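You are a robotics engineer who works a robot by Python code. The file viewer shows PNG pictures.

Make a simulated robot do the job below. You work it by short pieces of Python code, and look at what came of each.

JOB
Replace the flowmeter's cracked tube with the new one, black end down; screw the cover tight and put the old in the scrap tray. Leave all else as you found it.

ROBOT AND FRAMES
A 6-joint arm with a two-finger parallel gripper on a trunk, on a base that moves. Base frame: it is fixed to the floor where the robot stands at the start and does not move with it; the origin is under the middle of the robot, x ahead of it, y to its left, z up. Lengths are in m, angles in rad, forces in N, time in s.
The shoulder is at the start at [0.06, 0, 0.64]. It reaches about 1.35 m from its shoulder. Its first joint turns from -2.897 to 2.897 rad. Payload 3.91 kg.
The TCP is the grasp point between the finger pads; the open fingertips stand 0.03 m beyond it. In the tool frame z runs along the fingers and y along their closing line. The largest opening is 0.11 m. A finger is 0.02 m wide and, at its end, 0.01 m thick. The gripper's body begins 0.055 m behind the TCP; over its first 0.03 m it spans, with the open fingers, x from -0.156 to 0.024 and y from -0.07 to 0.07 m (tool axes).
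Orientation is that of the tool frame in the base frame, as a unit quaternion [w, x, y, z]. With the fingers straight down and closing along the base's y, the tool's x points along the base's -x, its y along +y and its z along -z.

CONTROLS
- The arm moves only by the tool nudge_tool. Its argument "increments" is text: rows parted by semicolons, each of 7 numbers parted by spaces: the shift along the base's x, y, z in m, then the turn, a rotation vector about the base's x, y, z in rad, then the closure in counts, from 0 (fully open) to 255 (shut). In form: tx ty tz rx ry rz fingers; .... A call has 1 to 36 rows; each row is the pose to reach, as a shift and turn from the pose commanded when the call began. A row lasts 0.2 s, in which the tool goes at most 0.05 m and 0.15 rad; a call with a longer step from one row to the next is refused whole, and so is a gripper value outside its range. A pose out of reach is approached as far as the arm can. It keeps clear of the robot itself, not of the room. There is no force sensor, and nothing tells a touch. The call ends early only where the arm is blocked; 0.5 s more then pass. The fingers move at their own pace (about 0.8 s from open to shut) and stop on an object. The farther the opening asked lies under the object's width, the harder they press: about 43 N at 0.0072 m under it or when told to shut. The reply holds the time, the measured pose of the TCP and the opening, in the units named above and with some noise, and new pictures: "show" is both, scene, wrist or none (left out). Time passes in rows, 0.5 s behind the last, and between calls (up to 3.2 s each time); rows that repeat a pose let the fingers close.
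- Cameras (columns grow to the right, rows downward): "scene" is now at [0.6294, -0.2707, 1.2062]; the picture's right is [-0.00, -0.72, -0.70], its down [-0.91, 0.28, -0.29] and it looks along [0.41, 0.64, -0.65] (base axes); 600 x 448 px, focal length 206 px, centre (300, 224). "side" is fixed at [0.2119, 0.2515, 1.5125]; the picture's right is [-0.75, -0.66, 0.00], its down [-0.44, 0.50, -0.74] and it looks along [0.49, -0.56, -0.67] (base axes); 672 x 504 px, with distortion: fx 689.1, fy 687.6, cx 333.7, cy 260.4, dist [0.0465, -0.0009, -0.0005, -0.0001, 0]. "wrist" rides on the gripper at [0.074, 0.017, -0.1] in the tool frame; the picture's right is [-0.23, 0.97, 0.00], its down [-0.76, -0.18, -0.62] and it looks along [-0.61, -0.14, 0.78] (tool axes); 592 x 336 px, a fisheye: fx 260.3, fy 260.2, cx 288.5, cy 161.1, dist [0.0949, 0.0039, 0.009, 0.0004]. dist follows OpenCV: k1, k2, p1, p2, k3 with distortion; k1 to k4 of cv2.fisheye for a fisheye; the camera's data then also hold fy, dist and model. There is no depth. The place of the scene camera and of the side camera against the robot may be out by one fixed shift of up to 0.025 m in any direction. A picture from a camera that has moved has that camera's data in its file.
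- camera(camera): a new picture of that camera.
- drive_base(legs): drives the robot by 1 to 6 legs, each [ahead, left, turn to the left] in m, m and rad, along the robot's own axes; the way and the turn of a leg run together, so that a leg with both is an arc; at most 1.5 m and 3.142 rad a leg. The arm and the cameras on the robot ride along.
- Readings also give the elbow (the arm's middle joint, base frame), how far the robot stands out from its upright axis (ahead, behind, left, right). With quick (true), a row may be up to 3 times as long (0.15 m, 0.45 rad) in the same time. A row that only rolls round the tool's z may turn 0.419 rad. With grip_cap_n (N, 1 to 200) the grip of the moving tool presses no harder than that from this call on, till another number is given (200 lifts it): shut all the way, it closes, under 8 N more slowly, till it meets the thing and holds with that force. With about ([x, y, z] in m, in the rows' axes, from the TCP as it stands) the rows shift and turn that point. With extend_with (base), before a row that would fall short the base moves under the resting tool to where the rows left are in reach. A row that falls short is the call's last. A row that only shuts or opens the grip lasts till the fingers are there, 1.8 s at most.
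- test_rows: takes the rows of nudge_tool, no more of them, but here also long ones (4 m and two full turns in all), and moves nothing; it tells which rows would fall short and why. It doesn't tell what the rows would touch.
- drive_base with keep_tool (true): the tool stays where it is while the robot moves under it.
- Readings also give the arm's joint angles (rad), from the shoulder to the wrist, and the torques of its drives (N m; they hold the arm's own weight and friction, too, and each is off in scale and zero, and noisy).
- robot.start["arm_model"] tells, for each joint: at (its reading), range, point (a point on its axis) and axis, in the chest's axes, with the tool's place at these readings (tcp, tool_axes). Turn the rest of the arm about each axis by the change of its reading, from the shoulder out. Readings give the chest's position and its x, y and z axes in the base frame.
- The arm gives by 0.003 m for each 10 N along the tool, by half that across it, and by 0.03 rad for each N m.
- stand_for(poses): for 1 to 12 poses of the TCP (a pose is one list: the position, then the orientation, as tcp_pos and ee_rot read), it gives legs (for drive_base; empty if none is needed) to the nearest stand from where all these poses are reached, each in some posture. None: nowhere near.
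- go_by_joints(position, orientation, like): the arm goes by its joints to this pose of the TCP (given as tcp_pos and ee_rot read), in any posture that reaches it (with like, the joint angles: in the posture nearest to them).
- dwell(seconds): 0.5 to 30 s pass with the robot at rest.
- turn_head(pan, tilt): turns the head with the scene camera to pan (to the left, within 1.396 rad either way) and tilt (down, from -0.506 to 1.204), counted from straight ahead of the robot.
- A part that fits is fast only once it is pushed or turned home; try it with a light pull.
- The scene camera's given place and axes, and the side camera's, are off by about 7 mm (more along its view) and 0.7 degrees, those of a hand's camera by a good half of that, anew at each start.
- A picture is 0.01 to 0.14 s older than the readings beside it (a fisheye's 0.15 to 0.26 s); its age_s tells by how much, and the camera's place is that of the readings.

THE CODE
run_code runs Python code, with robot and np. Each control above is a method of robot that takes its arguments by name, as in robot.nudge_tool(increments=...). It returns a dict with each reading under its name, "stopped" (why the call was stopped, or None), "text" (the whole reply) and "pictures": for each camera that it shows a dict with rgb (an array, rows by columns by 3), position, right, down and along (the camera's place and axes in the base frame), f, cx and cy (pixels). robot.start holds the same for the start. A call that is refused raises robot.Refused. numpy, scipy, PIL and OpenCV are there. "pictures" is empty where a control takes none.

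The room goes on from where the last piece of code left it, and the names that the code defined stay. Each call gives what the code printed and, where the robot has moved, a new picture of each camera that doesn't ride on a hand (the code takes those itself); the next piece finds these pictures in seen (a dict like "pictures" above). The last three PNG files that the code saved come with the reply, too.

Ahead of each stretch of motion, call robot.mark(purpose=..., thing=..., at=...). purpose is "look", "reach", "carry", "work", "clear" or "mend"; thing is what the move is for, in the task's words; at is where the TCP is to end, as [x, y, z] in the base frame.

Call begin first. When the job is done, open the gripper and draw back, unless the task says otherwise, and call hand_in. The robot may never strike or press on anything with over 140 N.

Request:
begin()

```text
The code runs in /workdir/runs/start0.
time_s: 0.0
tcp_pos: [0.4709, -0.3424, 1.1499]
ee_rot: [-0.001, 0.0, 1.0, 0.0]
opening: 0.11
joint angles: [0.695, -0.084, 0.0, 1.515, 0.0, 1.709, -0.695]
joint torques: [0.8, -17.65, -0.57, -26.75, 0.05, -0.2, 0.13]
elbow: [0.0558, 0.0034, 1.2375]
robot x, y, heading: [0.0022, 0.0009, -0.003]
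stands out: [0.63, 0.305, 0.305, 0.412]
chest position: [0.0606, -0.0012, 0.6393]
chest axes: [[1.0, 0.0, -0.0022], [0.0, 1.0, 0.001], [0.0022, -0.001, 1.0]]
head pan, tilt: [0.773, -0.421]
at 0 s; pictures: scene, side
```

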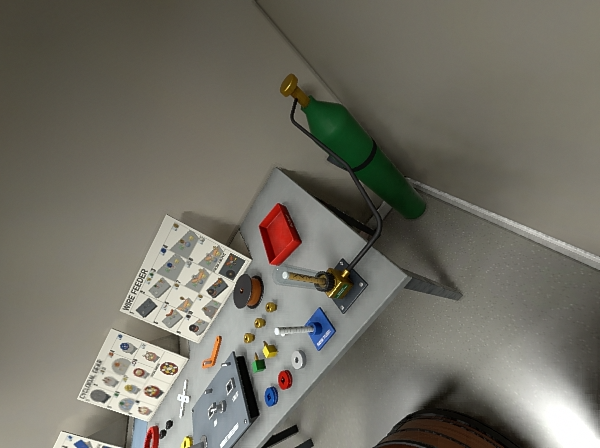

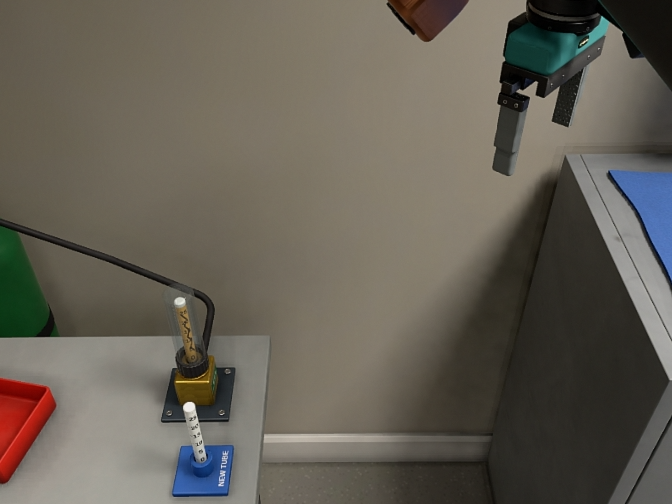

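```python
import numpy as np, cv2
from PIL import Image
s=robot.start
for k,v in s.items():
    if k not in('pictures',): print(k, v)
for k,p in s['pictures'].items():
    print(k,{a:b for a,b in p.items() if a!='rgb'})
def crop(p,box,sc,name):
    im=Image.fromarray(p['rgb'] if isinstance(p,dict) else p).crop(box)
    im=im.resize((im.width*sc,im.height*sc),Image.LANCZOS); im.save(name)
crop(s['pictures']['side'],(130,260,290,504),5,'a.png')
crop(s['pictures']['scene'],(220,180,400,400),5,'b.png')
w=robot.camera(camera='wrist')
print({a:b for a,b in w['pictures']['wrist'].items() if a!='rgb'})
crop(w['pictures']['wrist'],(0,0,592,336),2,'c.png')
```

```text
stopped None
text time_s: 0.0
tcp_pos: [0.4709, -0.3424, 1.1499]
ee_rot: [-0.001, 0.0, 1.0, 0.0]
opening: 0.11
joint angles: [0.695, -0.084, 0.0, 1.515, 0.0, 1.709, -0.695]
joint torques: [0.8, -17.65, -0.57, -26.75, 0.05, -0.2, 0.13]
elbow: [0.0558, 0.0034, 1.2375]
robot x, y, heading: [0.0022, 0.0009, -0.003]
stands out: [0.63, 0.305, 0.305, 0.412]
chest position: [0.0606, -0.0012, 0.6393]
chest axes: [[1.0, 0.0, -0.0022], [0.0, 1.0, 0.001], [0.0022, -0.001, 1.0]]
head pan, tilt: [0.773, -0.421]
time_s 0.0
tcp_pos [0.4709, -0.3424, 1.1499]
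ee_rot [-0.001, 0.0, 1.0, 0.0]
opening 0.11
joint angles [0.695, -0.084, 0.0, 1.515, 0.0, 1.709, -0.695]
joint torques [0.8, -17.65, -0.57, -26.75, 0.05, -0.2, 0.13]
elbow [0.0558, 0.0034, 1.2375]
robot x, y, heading [0.0022, 0.0009, -0.003]
stands out [0.63, 0.305, 0.305, 0.412]
chest position [0.0606, -0.0012, 0.6393]
chest axes [[1.0, 0.0, -0.0022], [0.0, 1.0, 0.001], [0.0022, -0.001, 1.0]]
head pan, tilt [0.773, -0.421]
arm_model {'at': [0.69551, -0.0836, 0.0, 1.51495, 0.00052, 1.70903, -0.69551], 'range': [[-2.86234, 2.86234], [-1.46608, 2.05949], [0.0, 0.0], [0.03491, 2.56563], [-2.86234, 2.86234], [-2.00713, 2.00713], [-3.00197, 3.00197]], 'point': [[-0.0011, 0.0005, -0.1493], [-0.0014, 0.0007, 0.0007], [-0.0132, 0.0104, 0.1778], [-0.0053, 0.0035, 0.5952], [0.1227, -0.1034, 0.6658], [0.4055, -0.3395, 0.7184], [0.4057, -0.3396, 0.6484]], 'axis': [[0.0022, -0.001, -1.0], [0.6407, 0.7678, 0.0006], [0.0, 0.0, 0.0], [0.6407, 0.7678, 0.0006], [0.76, -0.6344, 0.1414], [0.6407, 0.7678, 0.0011], [0.0034, -0.0014, -1.0]], 'slides': [False, False, False, False, False, False, False], 'tcp': [0.4062, -0.3398, 0.5134], 'tool_axes': [[-1.0, -0.0001, -0.0034], [-0.0001, 1.0, -0.0014], [0.0034, -0.0014, -1.0]]}
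scene {'position': array([ 0.6294, -0.2707,  1.2062]), 'right': array([-6.000e-04, -7.154e-01, -6.987e-01]), 'down': array([-0.9134,  0.2847, -0.2908]), 'along': array([ 0.407 ,  0.638 , -0.6537]), 'f': 205.7, 'cx': 300.0, 'cy': 224.0, 'age_s': 0.041}
wrist {'position': array([ 0.3981, -0.3249,  1.2505]), 'right': array([2.283e-01, 9.736e-01, 8.000e-04]), 'down': array([ 0.7617, -0.1791,  0.6226]), 'along': array([ 0.6063, -0.1415, -0.7826]), 'f': 260.3, 'cx': 288.5, 'cy': 161.1, 'fy': 260.2, 'dist': array([0.0949, 0.0039, 0.009 , 0.0004]), 'model': 'fisheye', 'age_s': 0.179}
side {'position': array([0.2119, 0.2515, 1.5125]), 'right': array([-0.7508, -0.6606,  0.    ]), 'down': array([-0.4422,  0.5026, -0.7429]), 'along': array([ 0.4907, -0.5577, -0.6694]), 'f': 689.1, 'cx': 333.7, 'cy': 260.4, 'fy': 687.6, 'dist': array([ 0.0465, -0.0009, -0.0005, -0.0001,  0.    ]), 'model': 'radial', 'age_s': 0.05}
{'position': array([ 0.3981, -0.3249,  1.2505]), 'right': array([2.283e-01, 9.736e-01, 8.000e-04]), 'down': array([ 0.7617, -0.1791,  0.6226]), 'along': array([ 0.6063, -0.1415, -0.7826]), 'f': 260.3, 'cx': 288.5, 'cy': 161.1, 'fy': 260.2, 'dist': array([0.0949, 0.0039, 0.009 , 0.0004]), 'model': 'fisheye', 'age_s': 0.179}
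at 0 s; pictures: a.png, b.png, c.png
```

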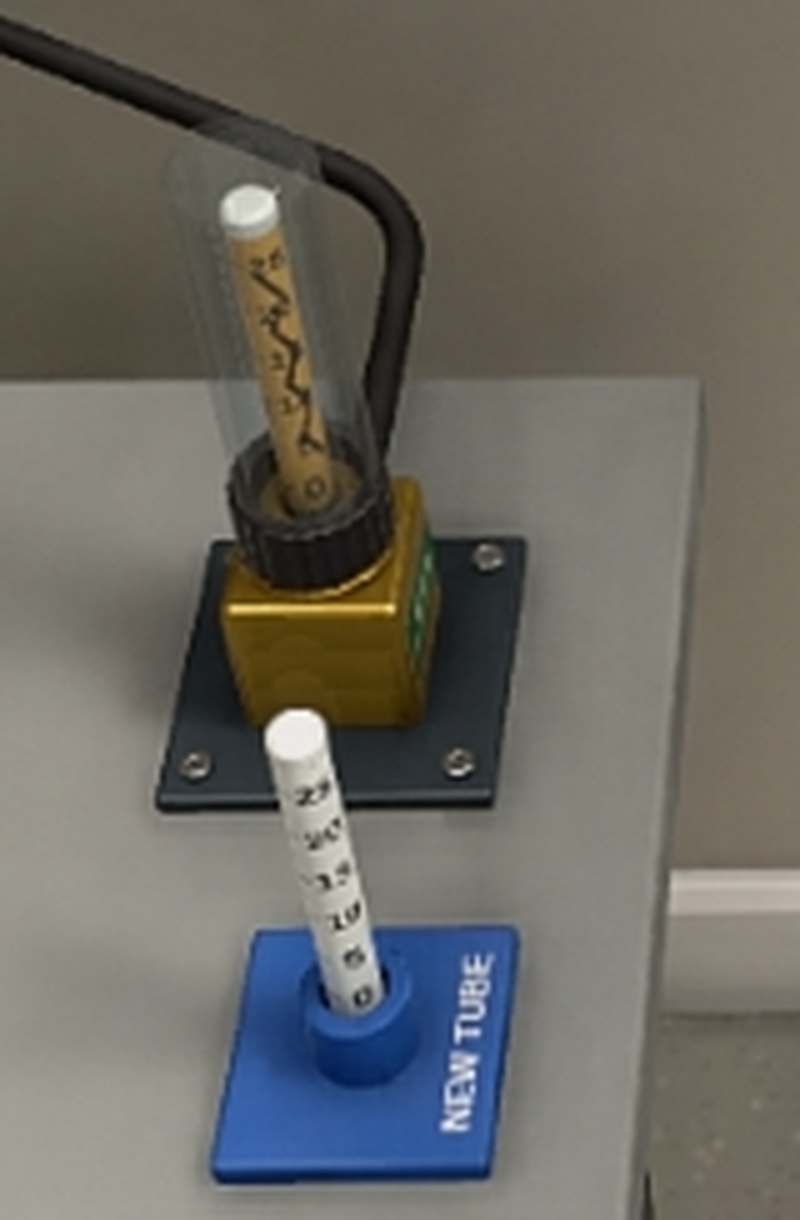

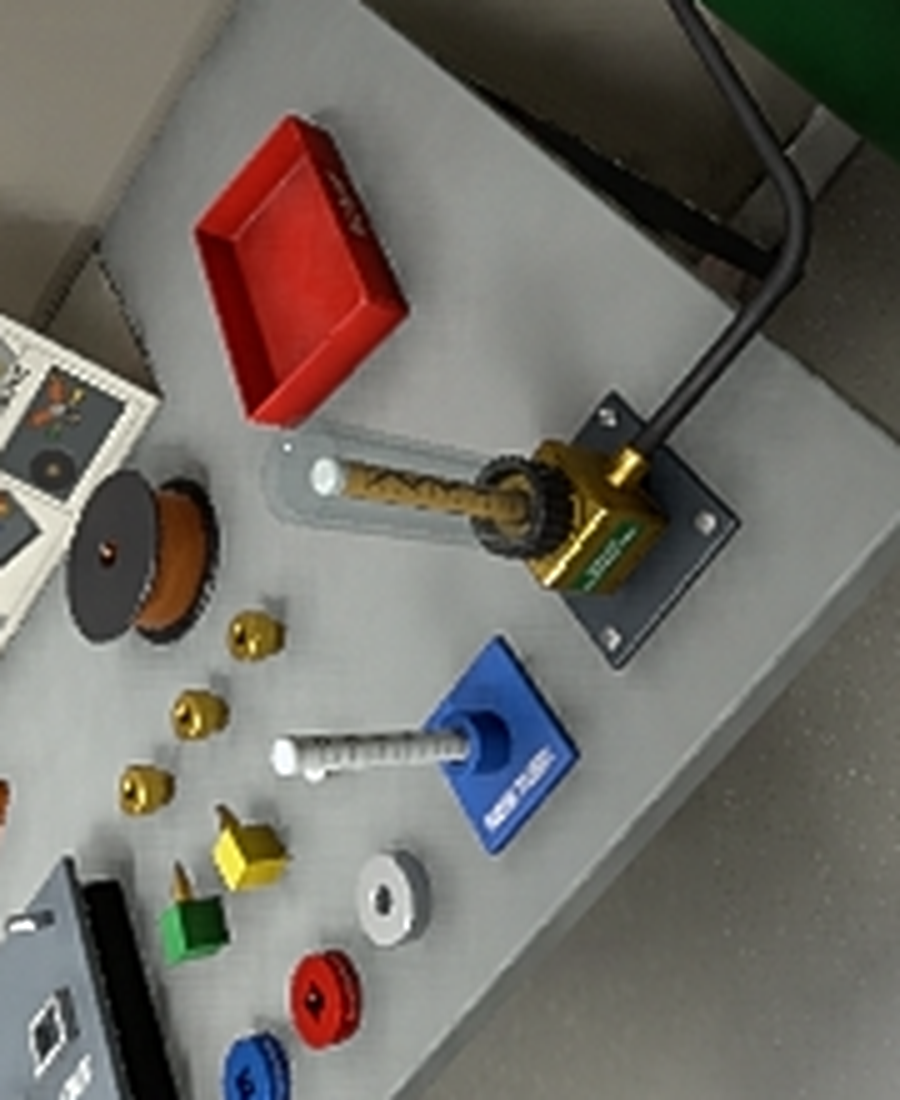

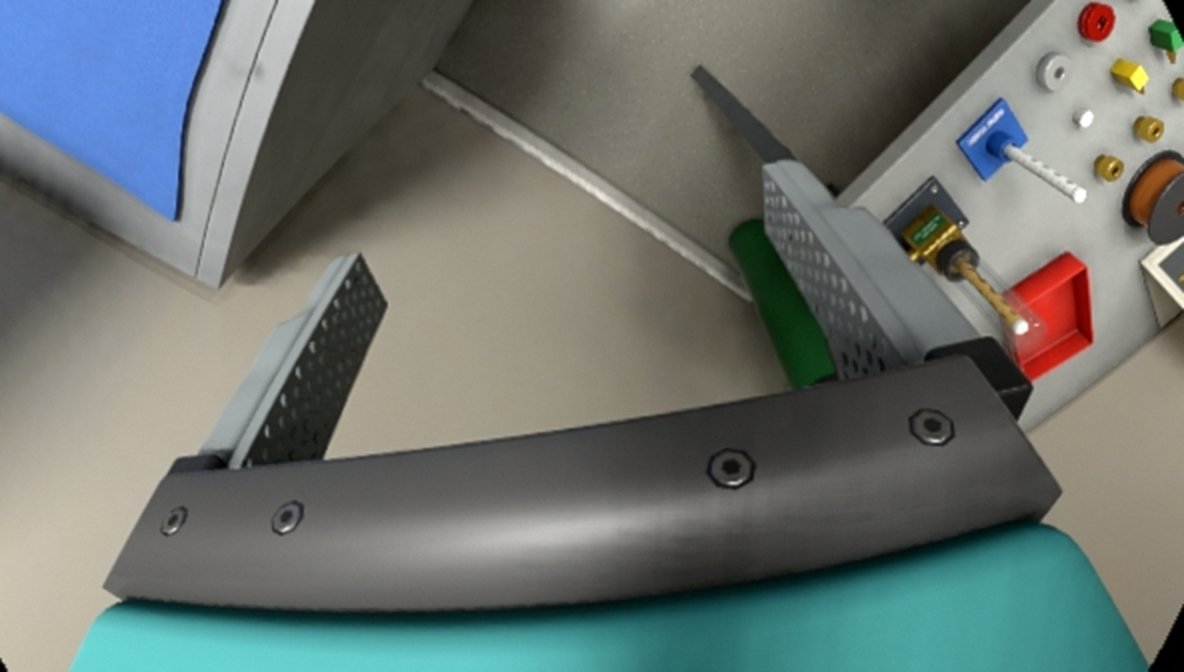

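```python
def ray(p,u,v):
    f=p['f'];fy=p.get('fy',f)
    K=np.array([[f,0,p['cx']],[0,fy,p['cy']],[0,0,1.]])
    pt=np.array([[[u,v]]],float)
    m=p.get('model')
    if m=='fisheye':
        x=(u-p['cx'])/f;y=(v-p['cy'])/fy;td=np.hypot(x,y);k=p['dist'];t=td
        for i in range(30):
            g=t*(1+k[0]*t**2+k[1]*t**4+k[2]*t**6+k[3]*t**8)-td
            dg=1+3*k[0]*t**2+5*k[1]*t**4+7*k[2]*t**6+9*k[3]*t**8
            t-=g/dg
        d=np.array([np.sin(t)*x/max(td,1e-9),np.sin(t)*y/max(td,1e-9),np.cos(t)])
    elif m=='radial':
        x,y=cv2.undistortPoints(pt,K,np.array(p['dist'],float))[0,0]; d=np.array([x,y,1])
    else:
        d=np.array([(u-p['cx'])/f,(v-p['cy'])/fy,1])
    R=np.array([p['right'],p['down'],p['along']]).T
    d=R@d
    return np.array(p['position'],float),d/np.linalg.norm(d)
def proj(p,X):
    X=np.atleast_2d(np.array(X,float))
    R=np.array([p['right'],p['down'],p['along']])
    c=(X-np.array(p['position']))@R.T
    f=p['f'];fy=p.get('fy',f);m=p.get('model')
    if m=='fisheye':
        r=np.hypot(c[:,0],c[:,1]);t=np.arctan2(r,c[:,2]);k=p['dist']
        td=t*(1+k[0]*t**2+k[1]*t**4+k[2]*t**6+k[3]*t**8)
        x=c[:,0]/np.maximum(r,1e-12)*td;y=c[:,1]/np.maximum(r,1e-12)*td
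    else:
        x=c[:,0]/c[:,2];y=c[:,1]/c[:,2]
        if m=='radial':
            k1,k2,p1,p2,k3=p['dist'];r2=x*x+y*y;g=1+k1*r2+k2*r2**2+k3*r2**3
            x,y=x*g+2*p1*x*y+p2*(r2+2*x*x),y*g+p1*(r2+2*y*y)+2*p2*x*y
    return np.squeeze(np.stack([p['cx']+f*x,p['cy']+fy*y],1))
def tri(obs):
    A=np.zeros((3,3));b=np.zeros(3);rs=[]
    for p,u,v in obs:
        o,d=ray(p,u,v);M=np.eye(3)-np.outer(d,d);A+=M;b+=M@o;rs.append((o,d))
    X=np.linalg.solve(A,b)
    return X,[round(float(np.linalg.norm(np.cross(X-o,d))),4) for o,d in rs]
def onz(p,u,v,z):
    o,d=ray(p,u,v);return o+d*(z-o[2])/d[2]
np.set_printoptions(precision=4,suppress=True)
S0=s['pictures']['side'];C0=s['pictures']['scene'];W0=w['pictures']['wrist']
sd=lambda x,y:(S0,130+x/5-.5,260+y/5-.5)
sc=lambda x,y:(C0,220+x/5-.5,180+y/5-.5)
wr=lambda x,y:(W0,x/2-.5,y/2-.5)
for n,o in dict(newtop=[sd(297,735),sc(287,756),wr(1079,194)],oldtop=[sd(250,207),sc(326,476),wr(1020,326)],
  bluec1=[sd(492,1170),sc(492,850),wr(1003,99)],
  bluec2=[sd(518,928),sc(578,756),wr(958,143)],
  bluec3=[sd(254,930),sc(498,637),wr(984,180)],
  pl1=[sd(492,795),sc(618,662),wr(934,178)],
  pl2=[sd(526,540),sc(738,520)],
  pl3=[sd(212,542),sc(614,393)],
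  corner=[sd(700,380),sc(905,450)],
  ).items():
    print(n,tri(o), tri(o[:2])[0], tri([o[0],o[-1]])[0],tri([o[1],o[-1]])[0] if len(o)>2 else '')
crop(C0,(40,190,280,448),4,'a.png')
crop(W0,(420,0,592,220),5,'b.png')
```

```text
newtop (array([0.6013, 0.0363, 0.9416]), [0.0059, 0.0069, 0.0024]) [0.6003 0.0375 0.9432] [0.5994 0.0339 0.9393] [0.605  0.0421 0.9389]
oldtop (array([ 0.6851, -0.0304,  0.9863]), [0.005, 0.006, 0.0033]) [ 0.6836 -0.0286  0.9879] [ 0.685  -0.0324  0.9829] [ 0.6876 -0.0294  0.9873]
bluec1 (array([0.5603, 0.0397, 0.8262]), [0.008, 0.0089, 0.0029]) [0.5592 0.041  0.8284] [0.5575 0.0362 0.8243] [0.5647 0.0487 0.8188]
bluec2 (array([ 0.5983, -0.0053,  0.8267]), [0.0058, 0.007, 0.0031]) [ 0.5971 -0.0038  0.8289] [ 0.5969 -0.0082  0.8243] [ 0.602  -0.0002  0.8223]
bluec3 (array([0.6432, 0.0339, 0.826 ]), [0.0051, 0.0069, 0.0032]) [0.6421 0.0352 0.8286] [0.642  0.0314 0.823 ] [0.6473 0.04   0.8209]
pl1 (array([ 0.6319, -0.0265,  0.8251]), [0.0067, 0.0074, 0.003]) [ 0.6305 -0.025   0.827 ] [ 0.63   -0.0295  0.8229] [ 0.6365 -0.0211  0.8202]
pl2 (array([ 0.6804, -0.083 ,  0.8271]), [0.0057, 0.0057]) [ 0.6804 -0.083   0.8271] [ 0.6804 -0.083   0.8271] 
pl3 (array([ 0.7398, -0.0318,  0.8259]), [0.0047, 0.0047]) [ 0.7398 -0.0318  0.8259] [ 0.7398 -0.0318  0.8259] 
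corner (array([ 0.6932, -0.1502,  0.8245]), [0.0111, 0.0111]) [ 0.6932 -0.1502  0.8245] [ 0.6932 -0.1502  0.8245]
at 0 s; pictures: a.png, b.png
```

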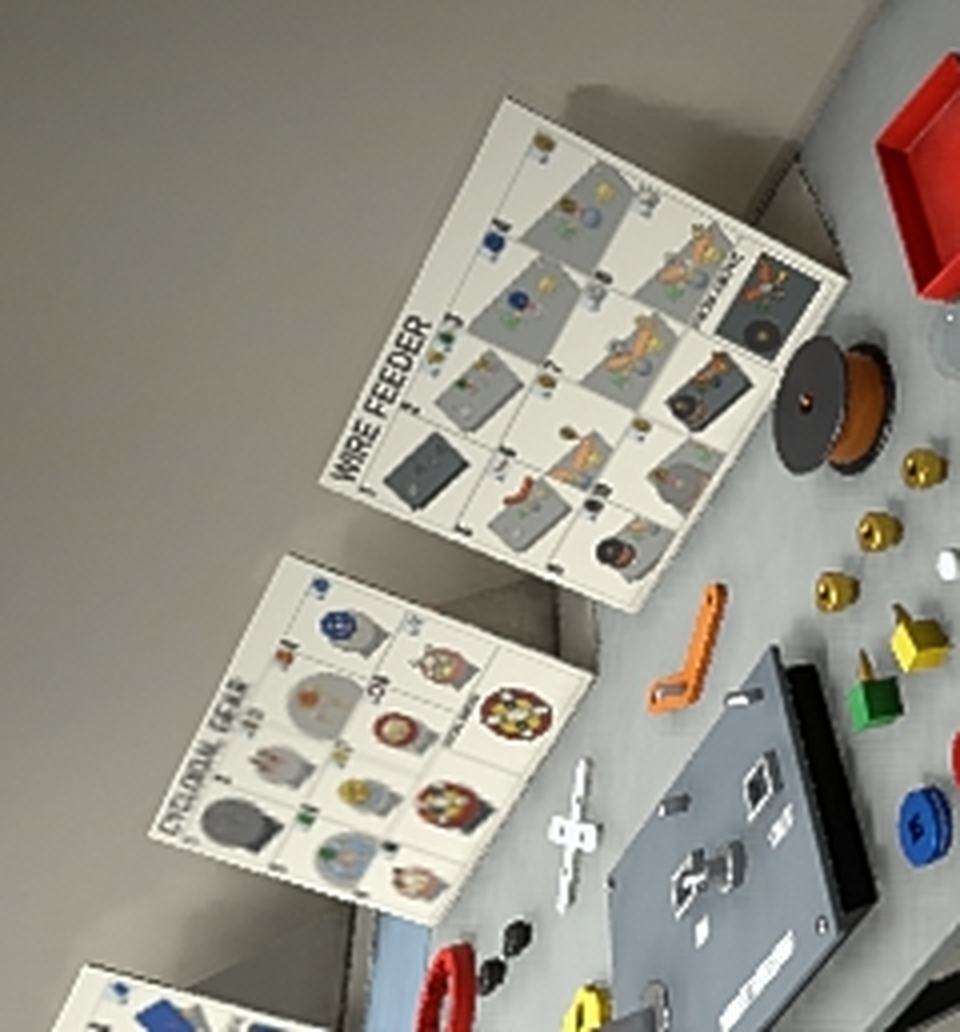

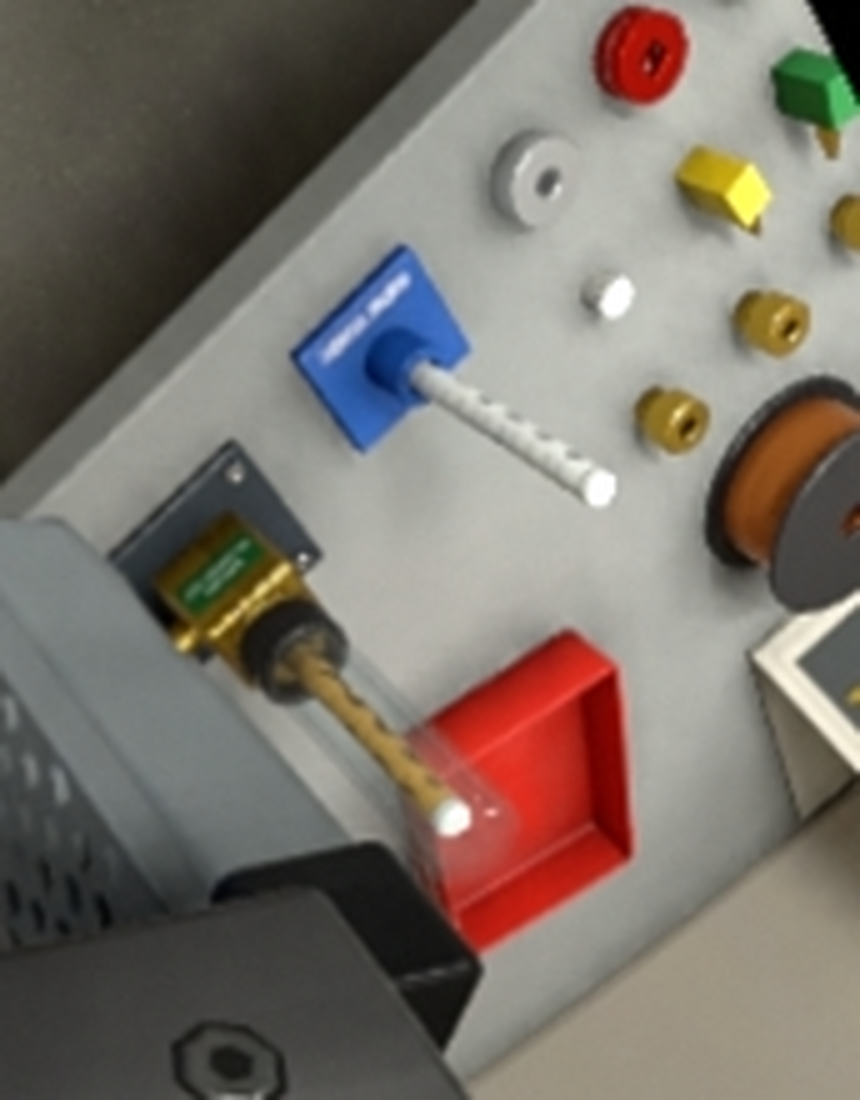

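```python
crop(S0,(360,0,672,200),4,'a.png')
print('scene cam in side',proj(S0,C0['position']),'tcp',proj(S0,s['tcp_pos']),'wristcam',proj(S0,W0['position']))
# average frames for less grain
def avg(cam,n=6):
    ps=[robot.camera(camera=cam)['pictures'][cam] for i in range(n)]
    p=dict(ps[-1]);p['rgb']=np.mean([q['rgb'].astype(float) for q in ps],0).round().astype(np.uint8);return p
S1=avg('side');C1=avg('scene')
crop(C1,(255,235,375,315),9,'b.png')
crop(S1,(0,200,300,504),3,'c.png')
print(C1['position'],robot.camera(camera='side')['text'])
```

```text
scene cam in side [364.8118  44.0125] tcp [529.323  118.6464] wristcam [619.4268  50.4112]
[ 0.6294 -0.2707  1.2062] taken
at 0 s; pictures: a.png, b.png, c.png
```

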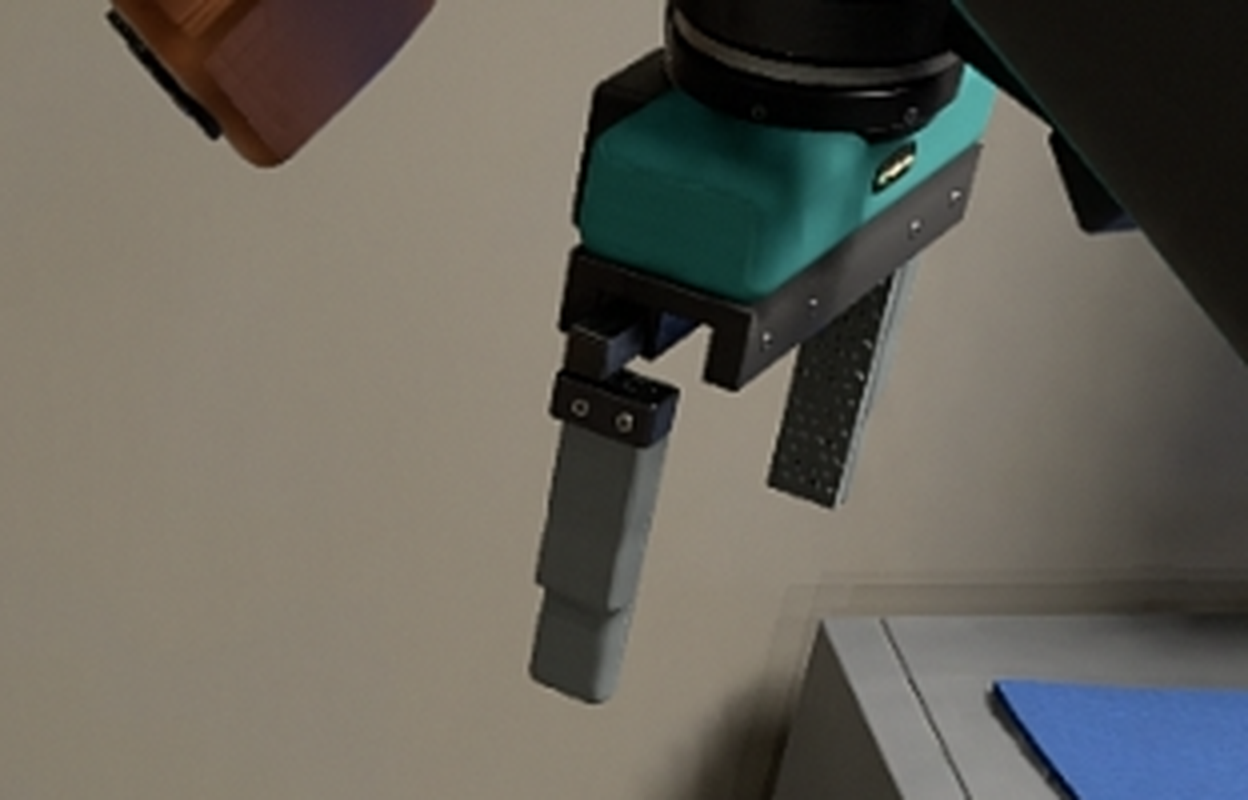

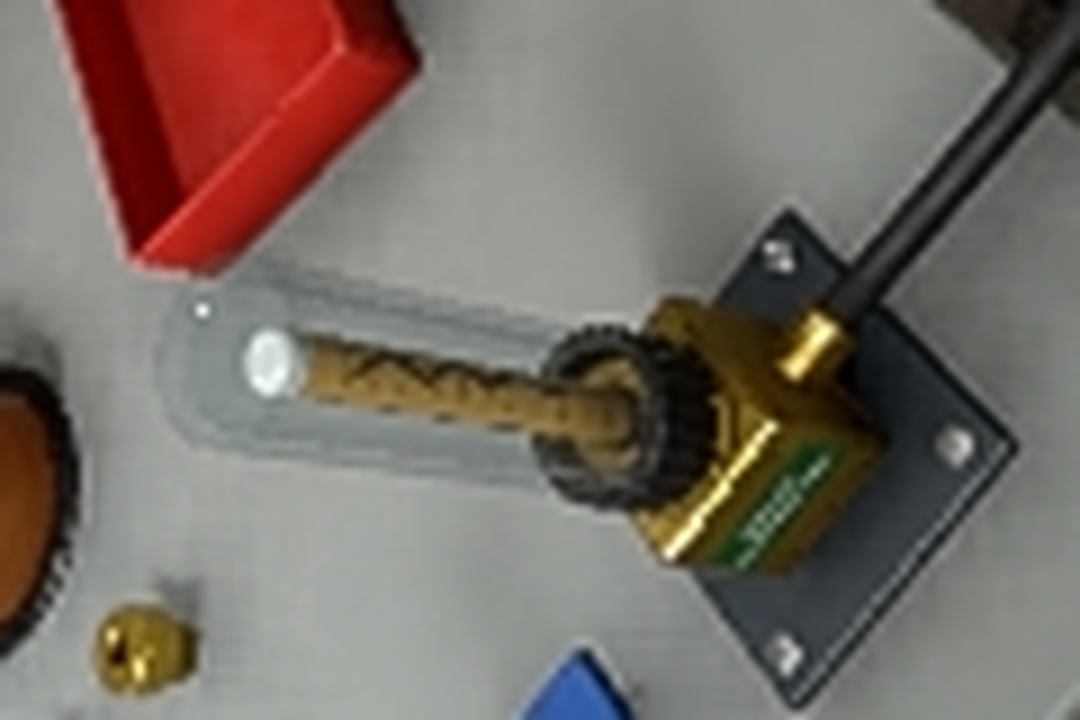

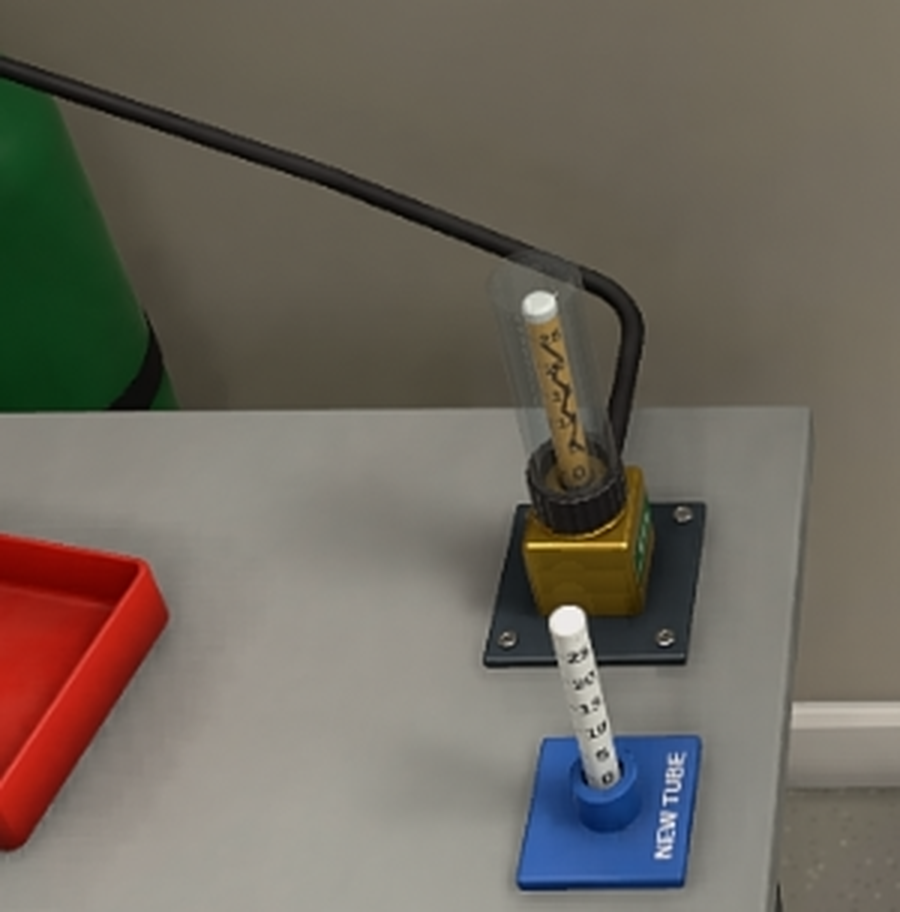

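```python
from scipy.spatial.transform import Rotation as Rot
# hose
hs=np.array([(0,66),(150,117),(300,168),(450,228),(560,268),(610,290),(631,320),(628,370),(618,440)])/3+[0,200]
hs=np.vstack([np.linspace(hs[i],hs[i+1],20) for i in range(len(hs)-1)])
for u,v in [(352,266),(366,249),(378,234),(381,222),(372,203),(357,180),(345,162),(320,143),(297,124)]:
    best=min(((sum(tri([(C0,u,v),(S0,*h)])[1]),tuple(h)) for h in hs))
    print((u,v),tri([(C0,u,v),(S0,*best[1])]))
print('tray',tri([(S0,145/3,200+562/3),(C0,220+394/5,180+308/5)]))
for n,(x,y) in dict(a=(290,117),b=(196,232),c=(247,418),d=(385,296)).items():
    print(n,onz(C0,220+x/5,180+y/5,0.85))
print('poster low',onz(C0,40+848/4,190+280/4,0.823),onz(C0,40+636/4,190+612/4,0.823))
print('poster corner',tri([(C0,40+848/4,190+280/4),(W0,420+752/5,655/5)]))
print('spool',onz(C0,220+105/5,180+553/5,0.86))
for n,(x,y) in dict(nut1=(255,636),nut2=(200,714),washer=(392,898),yellow=(250,858)).items(): print(n,onz(C0,220+x/5,180+y/5,0.83))
T=np.array(s['tcp_pos'])
for dx in(-.01,.01):
    print(proj(S0,T+[dx,-.055,-.03]),proj(S0,T+[dx,.065,-.03]))
print(robot.test_rows(increments='0.107 0.156 -0.02 0 0 -1.42 0; 0.214 0.312 -0.07 0 0 -2.85 0; 0.214 0.312 -0.18 0 0 -2.85 0')['text'])
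```

```text
(352, 266) (array([ 0.7104, -0.0813,  0.8793]), [0.0001, 0.0001])
(366, 249) (array([ 0.7392, -0.1062,  0.867 ]), [0.0001, 0.0001])
(378, 234) (array([ 0.7682, -0.125 ,  0.8493]), [0.0002, 0.0002])
(381, 222) (array([ 0.7925, -0.1319,  0.8426]), [0.0001, 0.0001])
(372, 203) (array([ 0.8382, -0.1209,  0.8428]), [0.0004, 0.0004])
(357, 180) (array([ 0.9043, -0.098 ,  0.8493]), [0.0009, 0.0009])
(345, 162) (array([ 0.9617, -0.078 ,  0.8565]), [0.0003, 0.0003])
(320, 143) (array([ 1.0318, -0.0311,  0.8874]), [0.0001, 0.0001])
(297, 124) (array([ 1.0548, -0.0066,  0.9318]), [0.0203, 0.0203])
tray (array([0.8077, 0.0895, 0.8426]), [0.001, 0.001])
a [0.9524 0.1737 0.85  ]
b [0.9018 0.2673 0.85  ]
c [0.7654 0.1993 0.85  ]
d [0.8113 0.0879 0.85  ]
poster low [0.8044 0.3341 0.823 ] [0.5325 0.6527 0.823 ]
poster corner (array([0.8071, 0.3431, 0.8158]), [0.0013, 0.0013])
spool [0.6999 0.3208 0.86  ]
nut1 [0.6504 0.2068 0.83  ]
nut2 [0.6113 0.2522 0.83  ]
washer [0.542  0.1016 0.83  ]
yellow [0.5474 0.2015 0.83  ]
[558.2036 126.3497] [498.8874 174.8645]
[541.4206 120.0723] [481.4288 167.2728]
every row is in reach
at 0 s; pictures: scene, side
```

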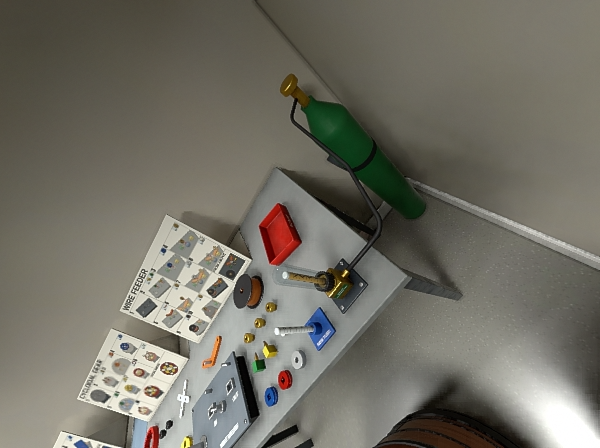

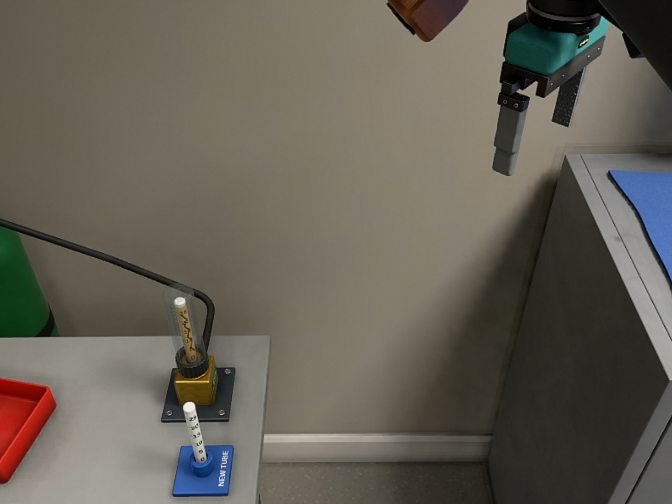

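```python
def q2R(q): return Rot.from_quat([q[1],q[2],q[3],q[0]])
R0=Rot.from_matrix(np.diag([-1.,1,-1]))
def ori(yaw,pitch=0): # pitch about tool y
    return Rot.from_rotvec([0,0,yaw])*R0*Rot.from_rotvec([0,pitch,0])
cmd=dict(p=np.array(s['tcp_pos'],float),yaw=0.,pitch=0.,g=0)
LOG=[]
def G(op): return int(round(np.clip((0.11-op)/0.11*255,0,255)))
def rows_of(ps):
    Rc=ori(cmd['yaw'],cmd['pitch']);out=[];prev=np.zeros(3)
    for p,yaw,pitch,g in ps:
        rv=(ori(yaw,pitch)*Rc.inv()).as_rotvec()
        n=np.linalg.norm(rv)
        if n>1e-9:
            c=[rv*(n+2*np.pi*k)/n for k in(-2,-1,0,1,2)]
            rv=min(c,key=lambda a:np.linalg.norm(a-prev))
        prev=rv
        d=np.array(p)-cmd['p']
        out.append(' '.join('%.5f'%a for a in(*d,*rv))+' %d'%round(g))
    return '; '.join(out)
def seg(a,b,n,ease=True):
    out=[]
    for i in range(1,n+1):
        t=i/n
        if ease: t=0.5*t+0.5*(3*t*t-2*t**3)
        out.append((np.array(a[0])*(1-t)+np.array(b[0])*t,a[1]*(1-t)+b[1]*t,a[2]*(1-t)+b[2]*t,a[3]*(1-t)+b[3]*t))
    return out
def cur(): return (cmd['p'].copy(),cmd['yaw'],cmd['pitch'],cmd['g'])
def show(r):
    print('t',r['time_s'],'tcp',r['tcp_pos'],'cmd',cmd['p'],'open',r['opening'],'stopped',r['stopped'])
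    print(' rot err',(q2R(r['ee_rot'])*ori(cmd['yaw'],cmd['pitch']).inv()).as_rotvec(),'J',r['joint angles'],'tq',r['joint torques'])
def run(ps,**kw):
    r=robot.nudge_tool(increments=rows_of(ps),**kw)
    l=ps[-1];cmd.update(p=np.array(l[0],float),yaw=l[1],pitch=l[2],g=l[3])
    LOG.append((cur(),r));show(r);return r
def test(ps): print(robot.test_rows(increments=rows_of(ps))['text'])
V={}
def snap(name,r,n=4):
    V[name]=dict(r=r,cmd=cur(),**{c:avg(c,n) for c in('wrist','side','scene')});return V[name]
V['0']=dict(r=s,cmd=cur(),wrist=avg('wrist'),side=S1,scene=C1)
tgt=([0.655,-0.06,1.10],-1.9,0,G(0.07))
ps=seg(cur(),tgt,17)
test(ps)
robot.mark(purpose='reach',thing='flowmeter cover',at=[0.686,-0.03,0.97])
r=run(ps);print(r['text'])
v=snap('1',r)
crop(v['wrist'],(0,0,592,336),2,'a.png')
print({a:b for a,b in v['scene'].items() if a!='rgb'})
```

```text
every row is in reach
t 4.7 tcp [0.6553, -0.059, 1.1013] cmd [ 0.655 -0.06   1.1  ] open 0.0702 stopped None
 rot err [-0.0023  0.0033  0.001 ] J [0.098, 0.005, 0.0, 1.511, -0.003, 1.623, 1.799] tq [0.51, -22.83, -0.55, -27.34, -0.29, -0.02, 0.15]
time_s: 4.7
tcp_pos: [0.6553, -0.059, 1.1013]
ee_rot: [0.0, 0.813, 0.582, -0.002]
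opening: 0.0702
joint angles: [0.098, 0.005, 0.0, 1.511, -0.003, 1.623, 1.799]
joint torques: [0.51, -22.83, -0.55, -27.34, -0.29, -0.02, 0.15]
elbow: [0.1112, -0.0053, 1.2319]
joints allow a turn about the tool's z of: [1.222, -4.712]
robot x, y, heading: [0.0022, 0.0009, -0.003]
stands out: [0.718, 0.305, 0.305, 0.305]
chest position: [0.0613, -0.0005, 0.6391]
chest axes: [[1.0, 0.0, -0.003], [0.0, 1.0, 0.0002], [0.003, -0.0002, 1.0]]
head pan, tilt: [0.773, -0.421]
{'position': array([ 0.6713, -0.2308,  1.1581]), 'right': array([-0.6796,  0.2274, -0.6975]), 'down': array([ 0.5618,  0.7727, -0.2955]), 'along': array([ 0.4717, -0.5927, -0.6529]), 'f': 205.7, 'cx': 300.0, 'cy': 224.0, 'age_s': 0.031}
at 5 s; pictures: scene, side, a.png
```

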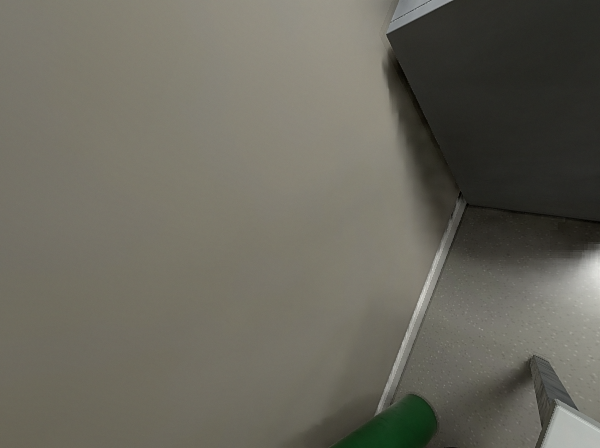

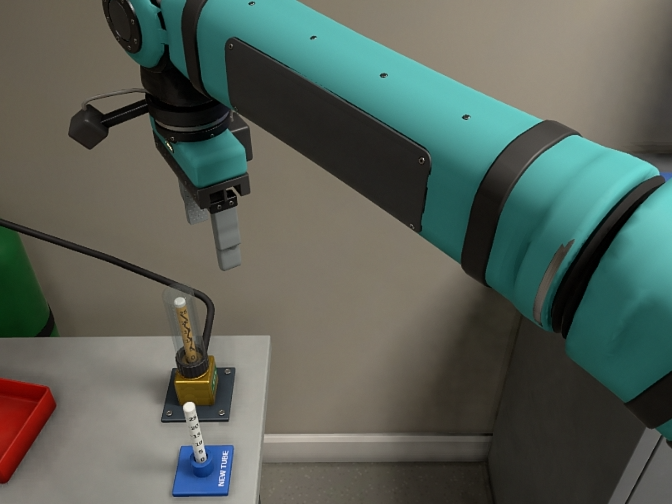

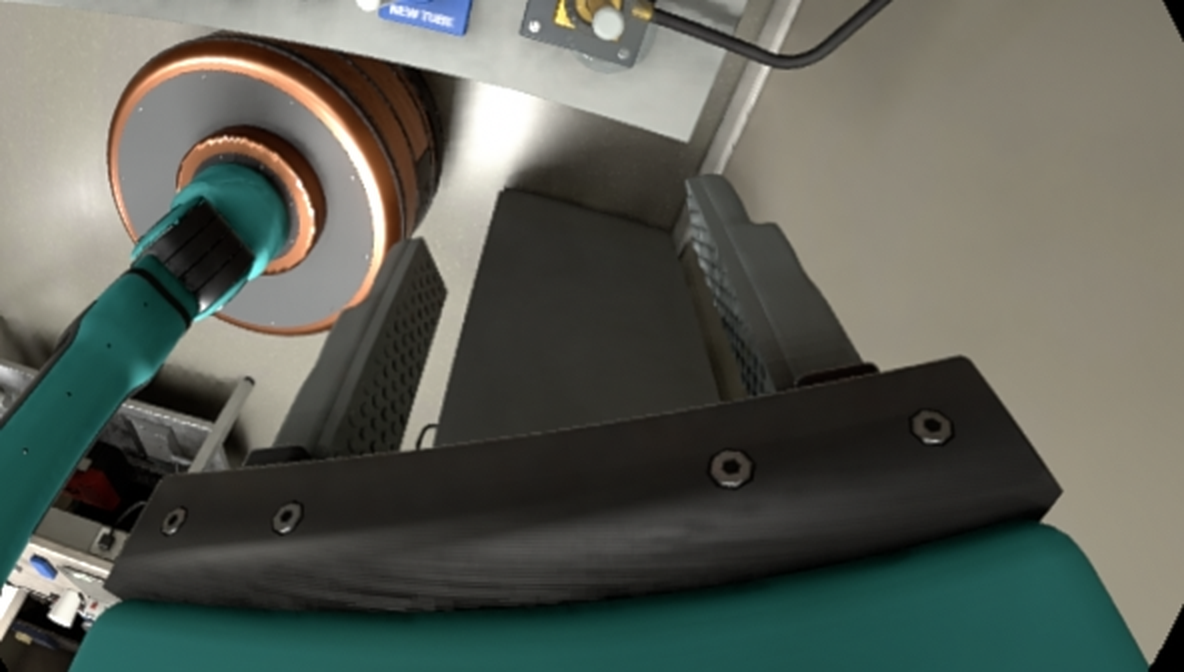

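```python
from PIL import ImageDraw
def zoom(p,box,sc,pts=None,lines=None,gamma=1.0,grid=10):
    a=(p['rgb'] if isinstance(p,dict) else p).astype(float)/255
    im=Image.fromarray((a**gamma*255).astype(np.uint8)).crop(box)
    im=im.resize((im.width*sc,im.height*sc),Image.BICUBIC);d=ImageDraw.Draw(im)
    f=lambda u,v:((u+.5-box[0])*sc,(v+.5-box[1])*sc)
    if grid:
        for u in range(-(-box[0]//grid)*grid,box[2],grid): x,_=f(u,0);d.line([x,0,x,6],fill='yellow');d.text((x+2,6),str(u),fill='yellow')
        for vv in range(-(-box[1]//grid)*grid,box[3],grid): _,y=f(0,vv);d.line([0,y,6,y],fill='yellow');d.text((8,y-5),str(vv),fill='yellow')
    if pts is not None:
        for u,vv in np.atleast_2d(pts):
            x,y=f(u,vv);d.line([x-4,y,x+4,y],fill='magenta');d.line([x,y-4,x,y+4],fill='magenta')
    for L in lines or []:
        d.line([f(*q) for q in L],fill='cyan')
    return im
def tile(ims,name,cols=None):
    cols=cols or len(ims);w=max(i.width for i in ims);h=max(i.height for i in ims);n=-(-len(ims)//cols)
    o=Image.new('RGB',(w*cols,h*n))
    for k,i in enumerate(ims): o.paste(i,((k%cols)*w,(k//cols)*h))
    o.save(name)
def tp(v,X): return np.array(v['r']['tcp_pos'])+q2R(v['r']['ee_rot']).apply(X)
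def tips(v):
    o=v['r']['opening']/2
    return tp(v,[[x,y,.03] for y in(-o,o) for x in(.01,-.01)])
ims=[]
for n,bs in(('0',[(150,110,210,170),(360,65,420,125)]),('1',[(180,105,240,165),(325,75,385,135)])):
    v=V[n];P=proj(v['wrist'],tips(v));print(P)
    for b in bs: ims.append(zoom(v['wrist'],b,9,P,gamma=.6))
tile(ims,'a.png',2)
v=V['1']
P=proj(v['side'],tips(v));print(P)
tile([zoom(v['side'],(170,180,260,280),8,P),zoom(V['0']['side'],(480,95,580,185),8,proj(S0,tips(V['0'])))],'b.png')
zoom(v['wrist'],(170,0,370,80),7).save('c.png')
```

```text
[[194.4476 126.8653]
 [207.5336 152.7938]
 [381.5033  87.3802]
 [382.6718 118.5102]]
[[227.4482 120.9704]
 [238.9008 148.3322]
 [349.7682  95.5482]
 [353.0882 126.3418]]
[[209.3431 259.6807]
 [228.7057 252.7647]
 [182.9932 219.9908]
 [201.4292 213.9367]]
at 5 s; pictures: a.png, b.png, c.png
```

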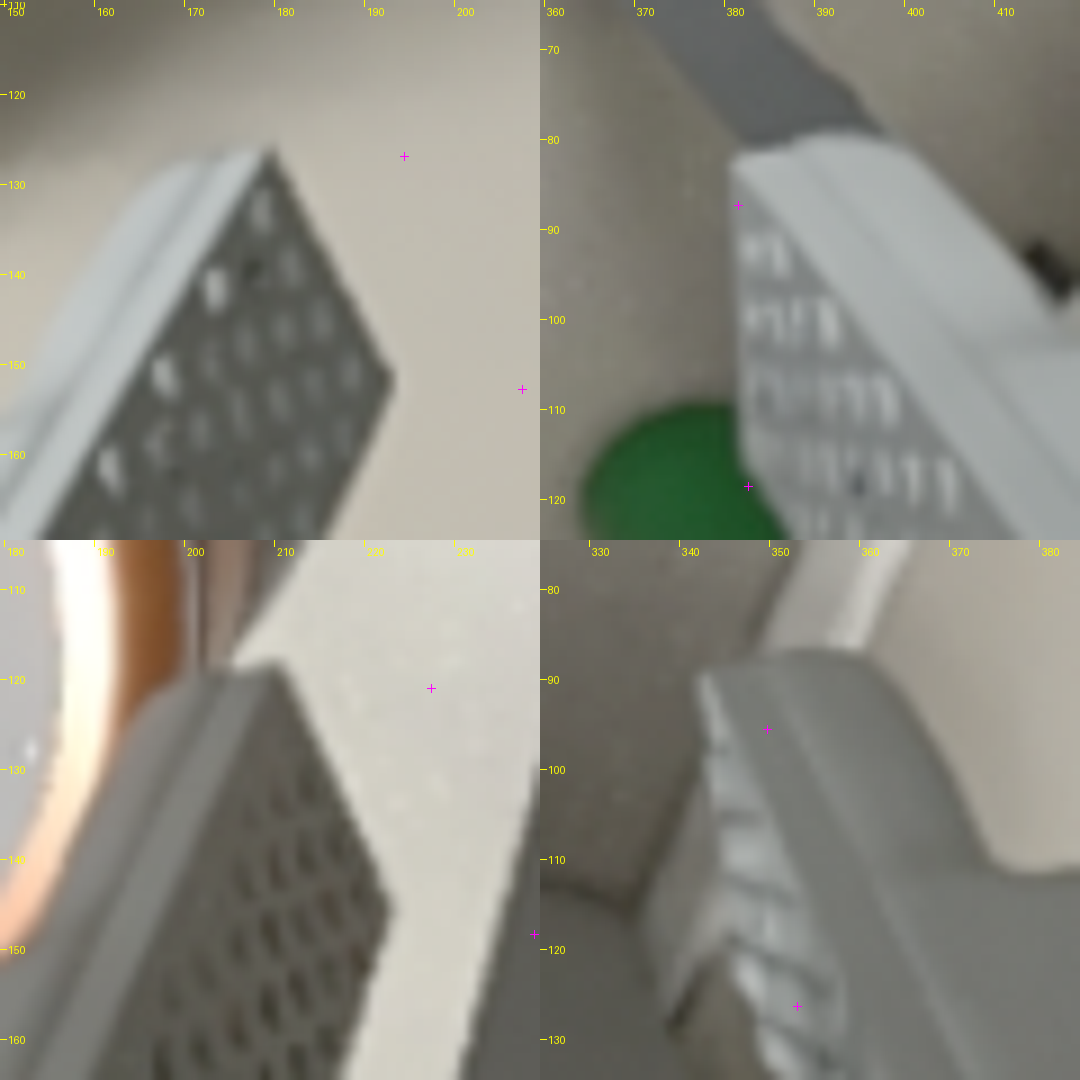

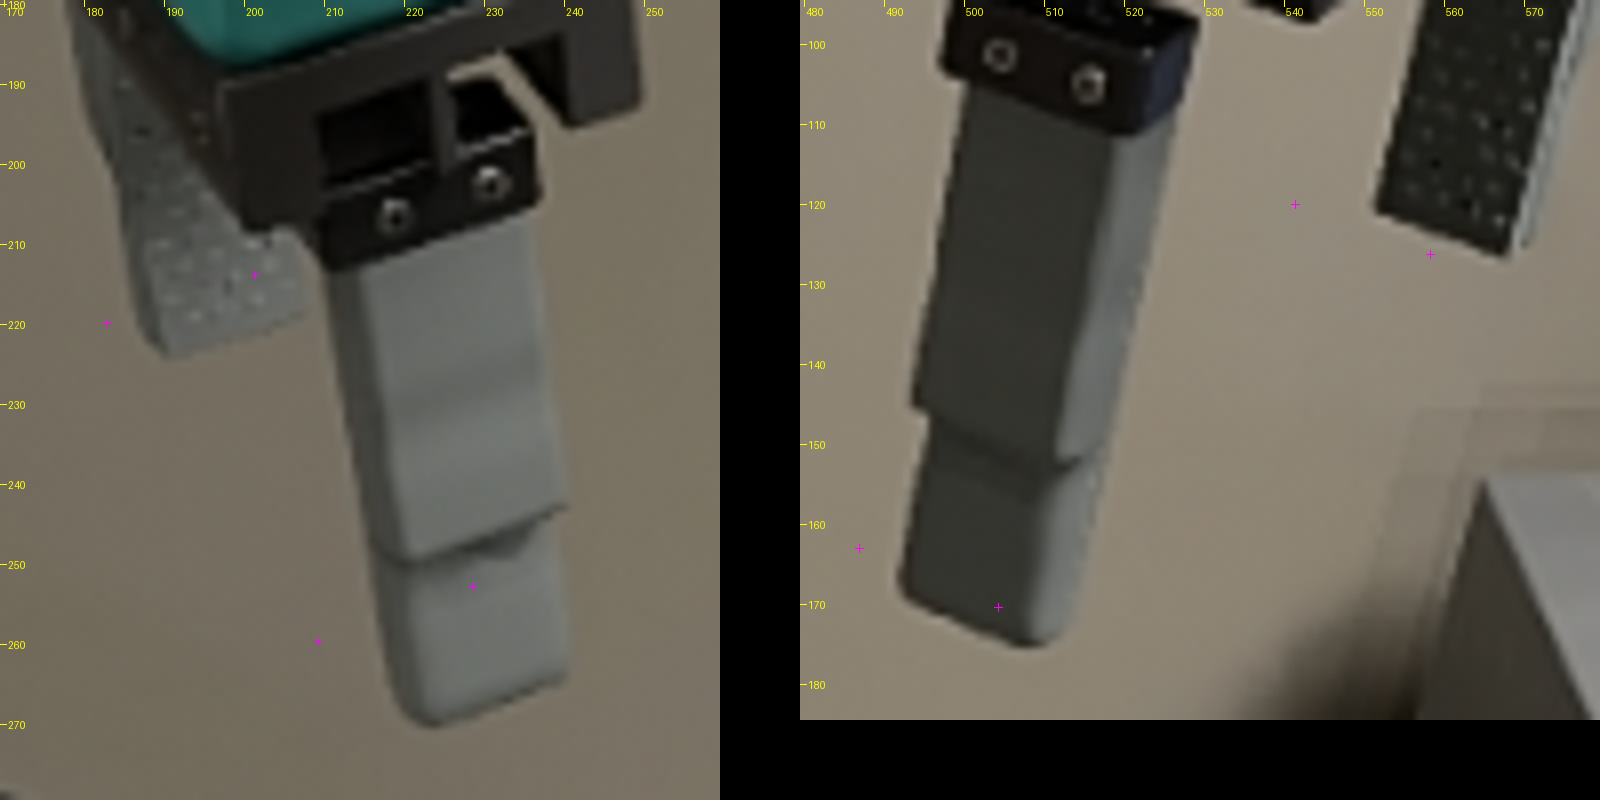

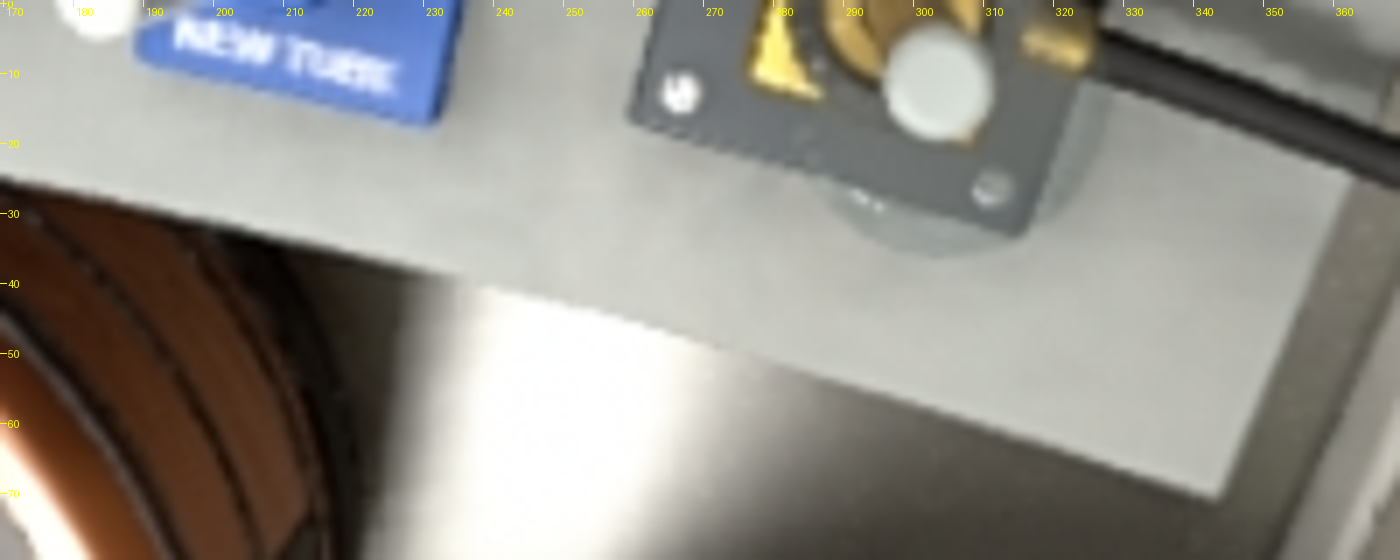

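```python
zoom(V['0']['side'],(150,280,280,504),7,gamma=.8).save('a.png')
zoom(V['0']['wrist'],(420,30,570,200),8).save('b.png')
zoom(V['0']['scene'],(250,195,420,360),8,gamma=.8).save('c.png')
```

```text
at 5 s; pictures: a.png, b.png, c.png
```

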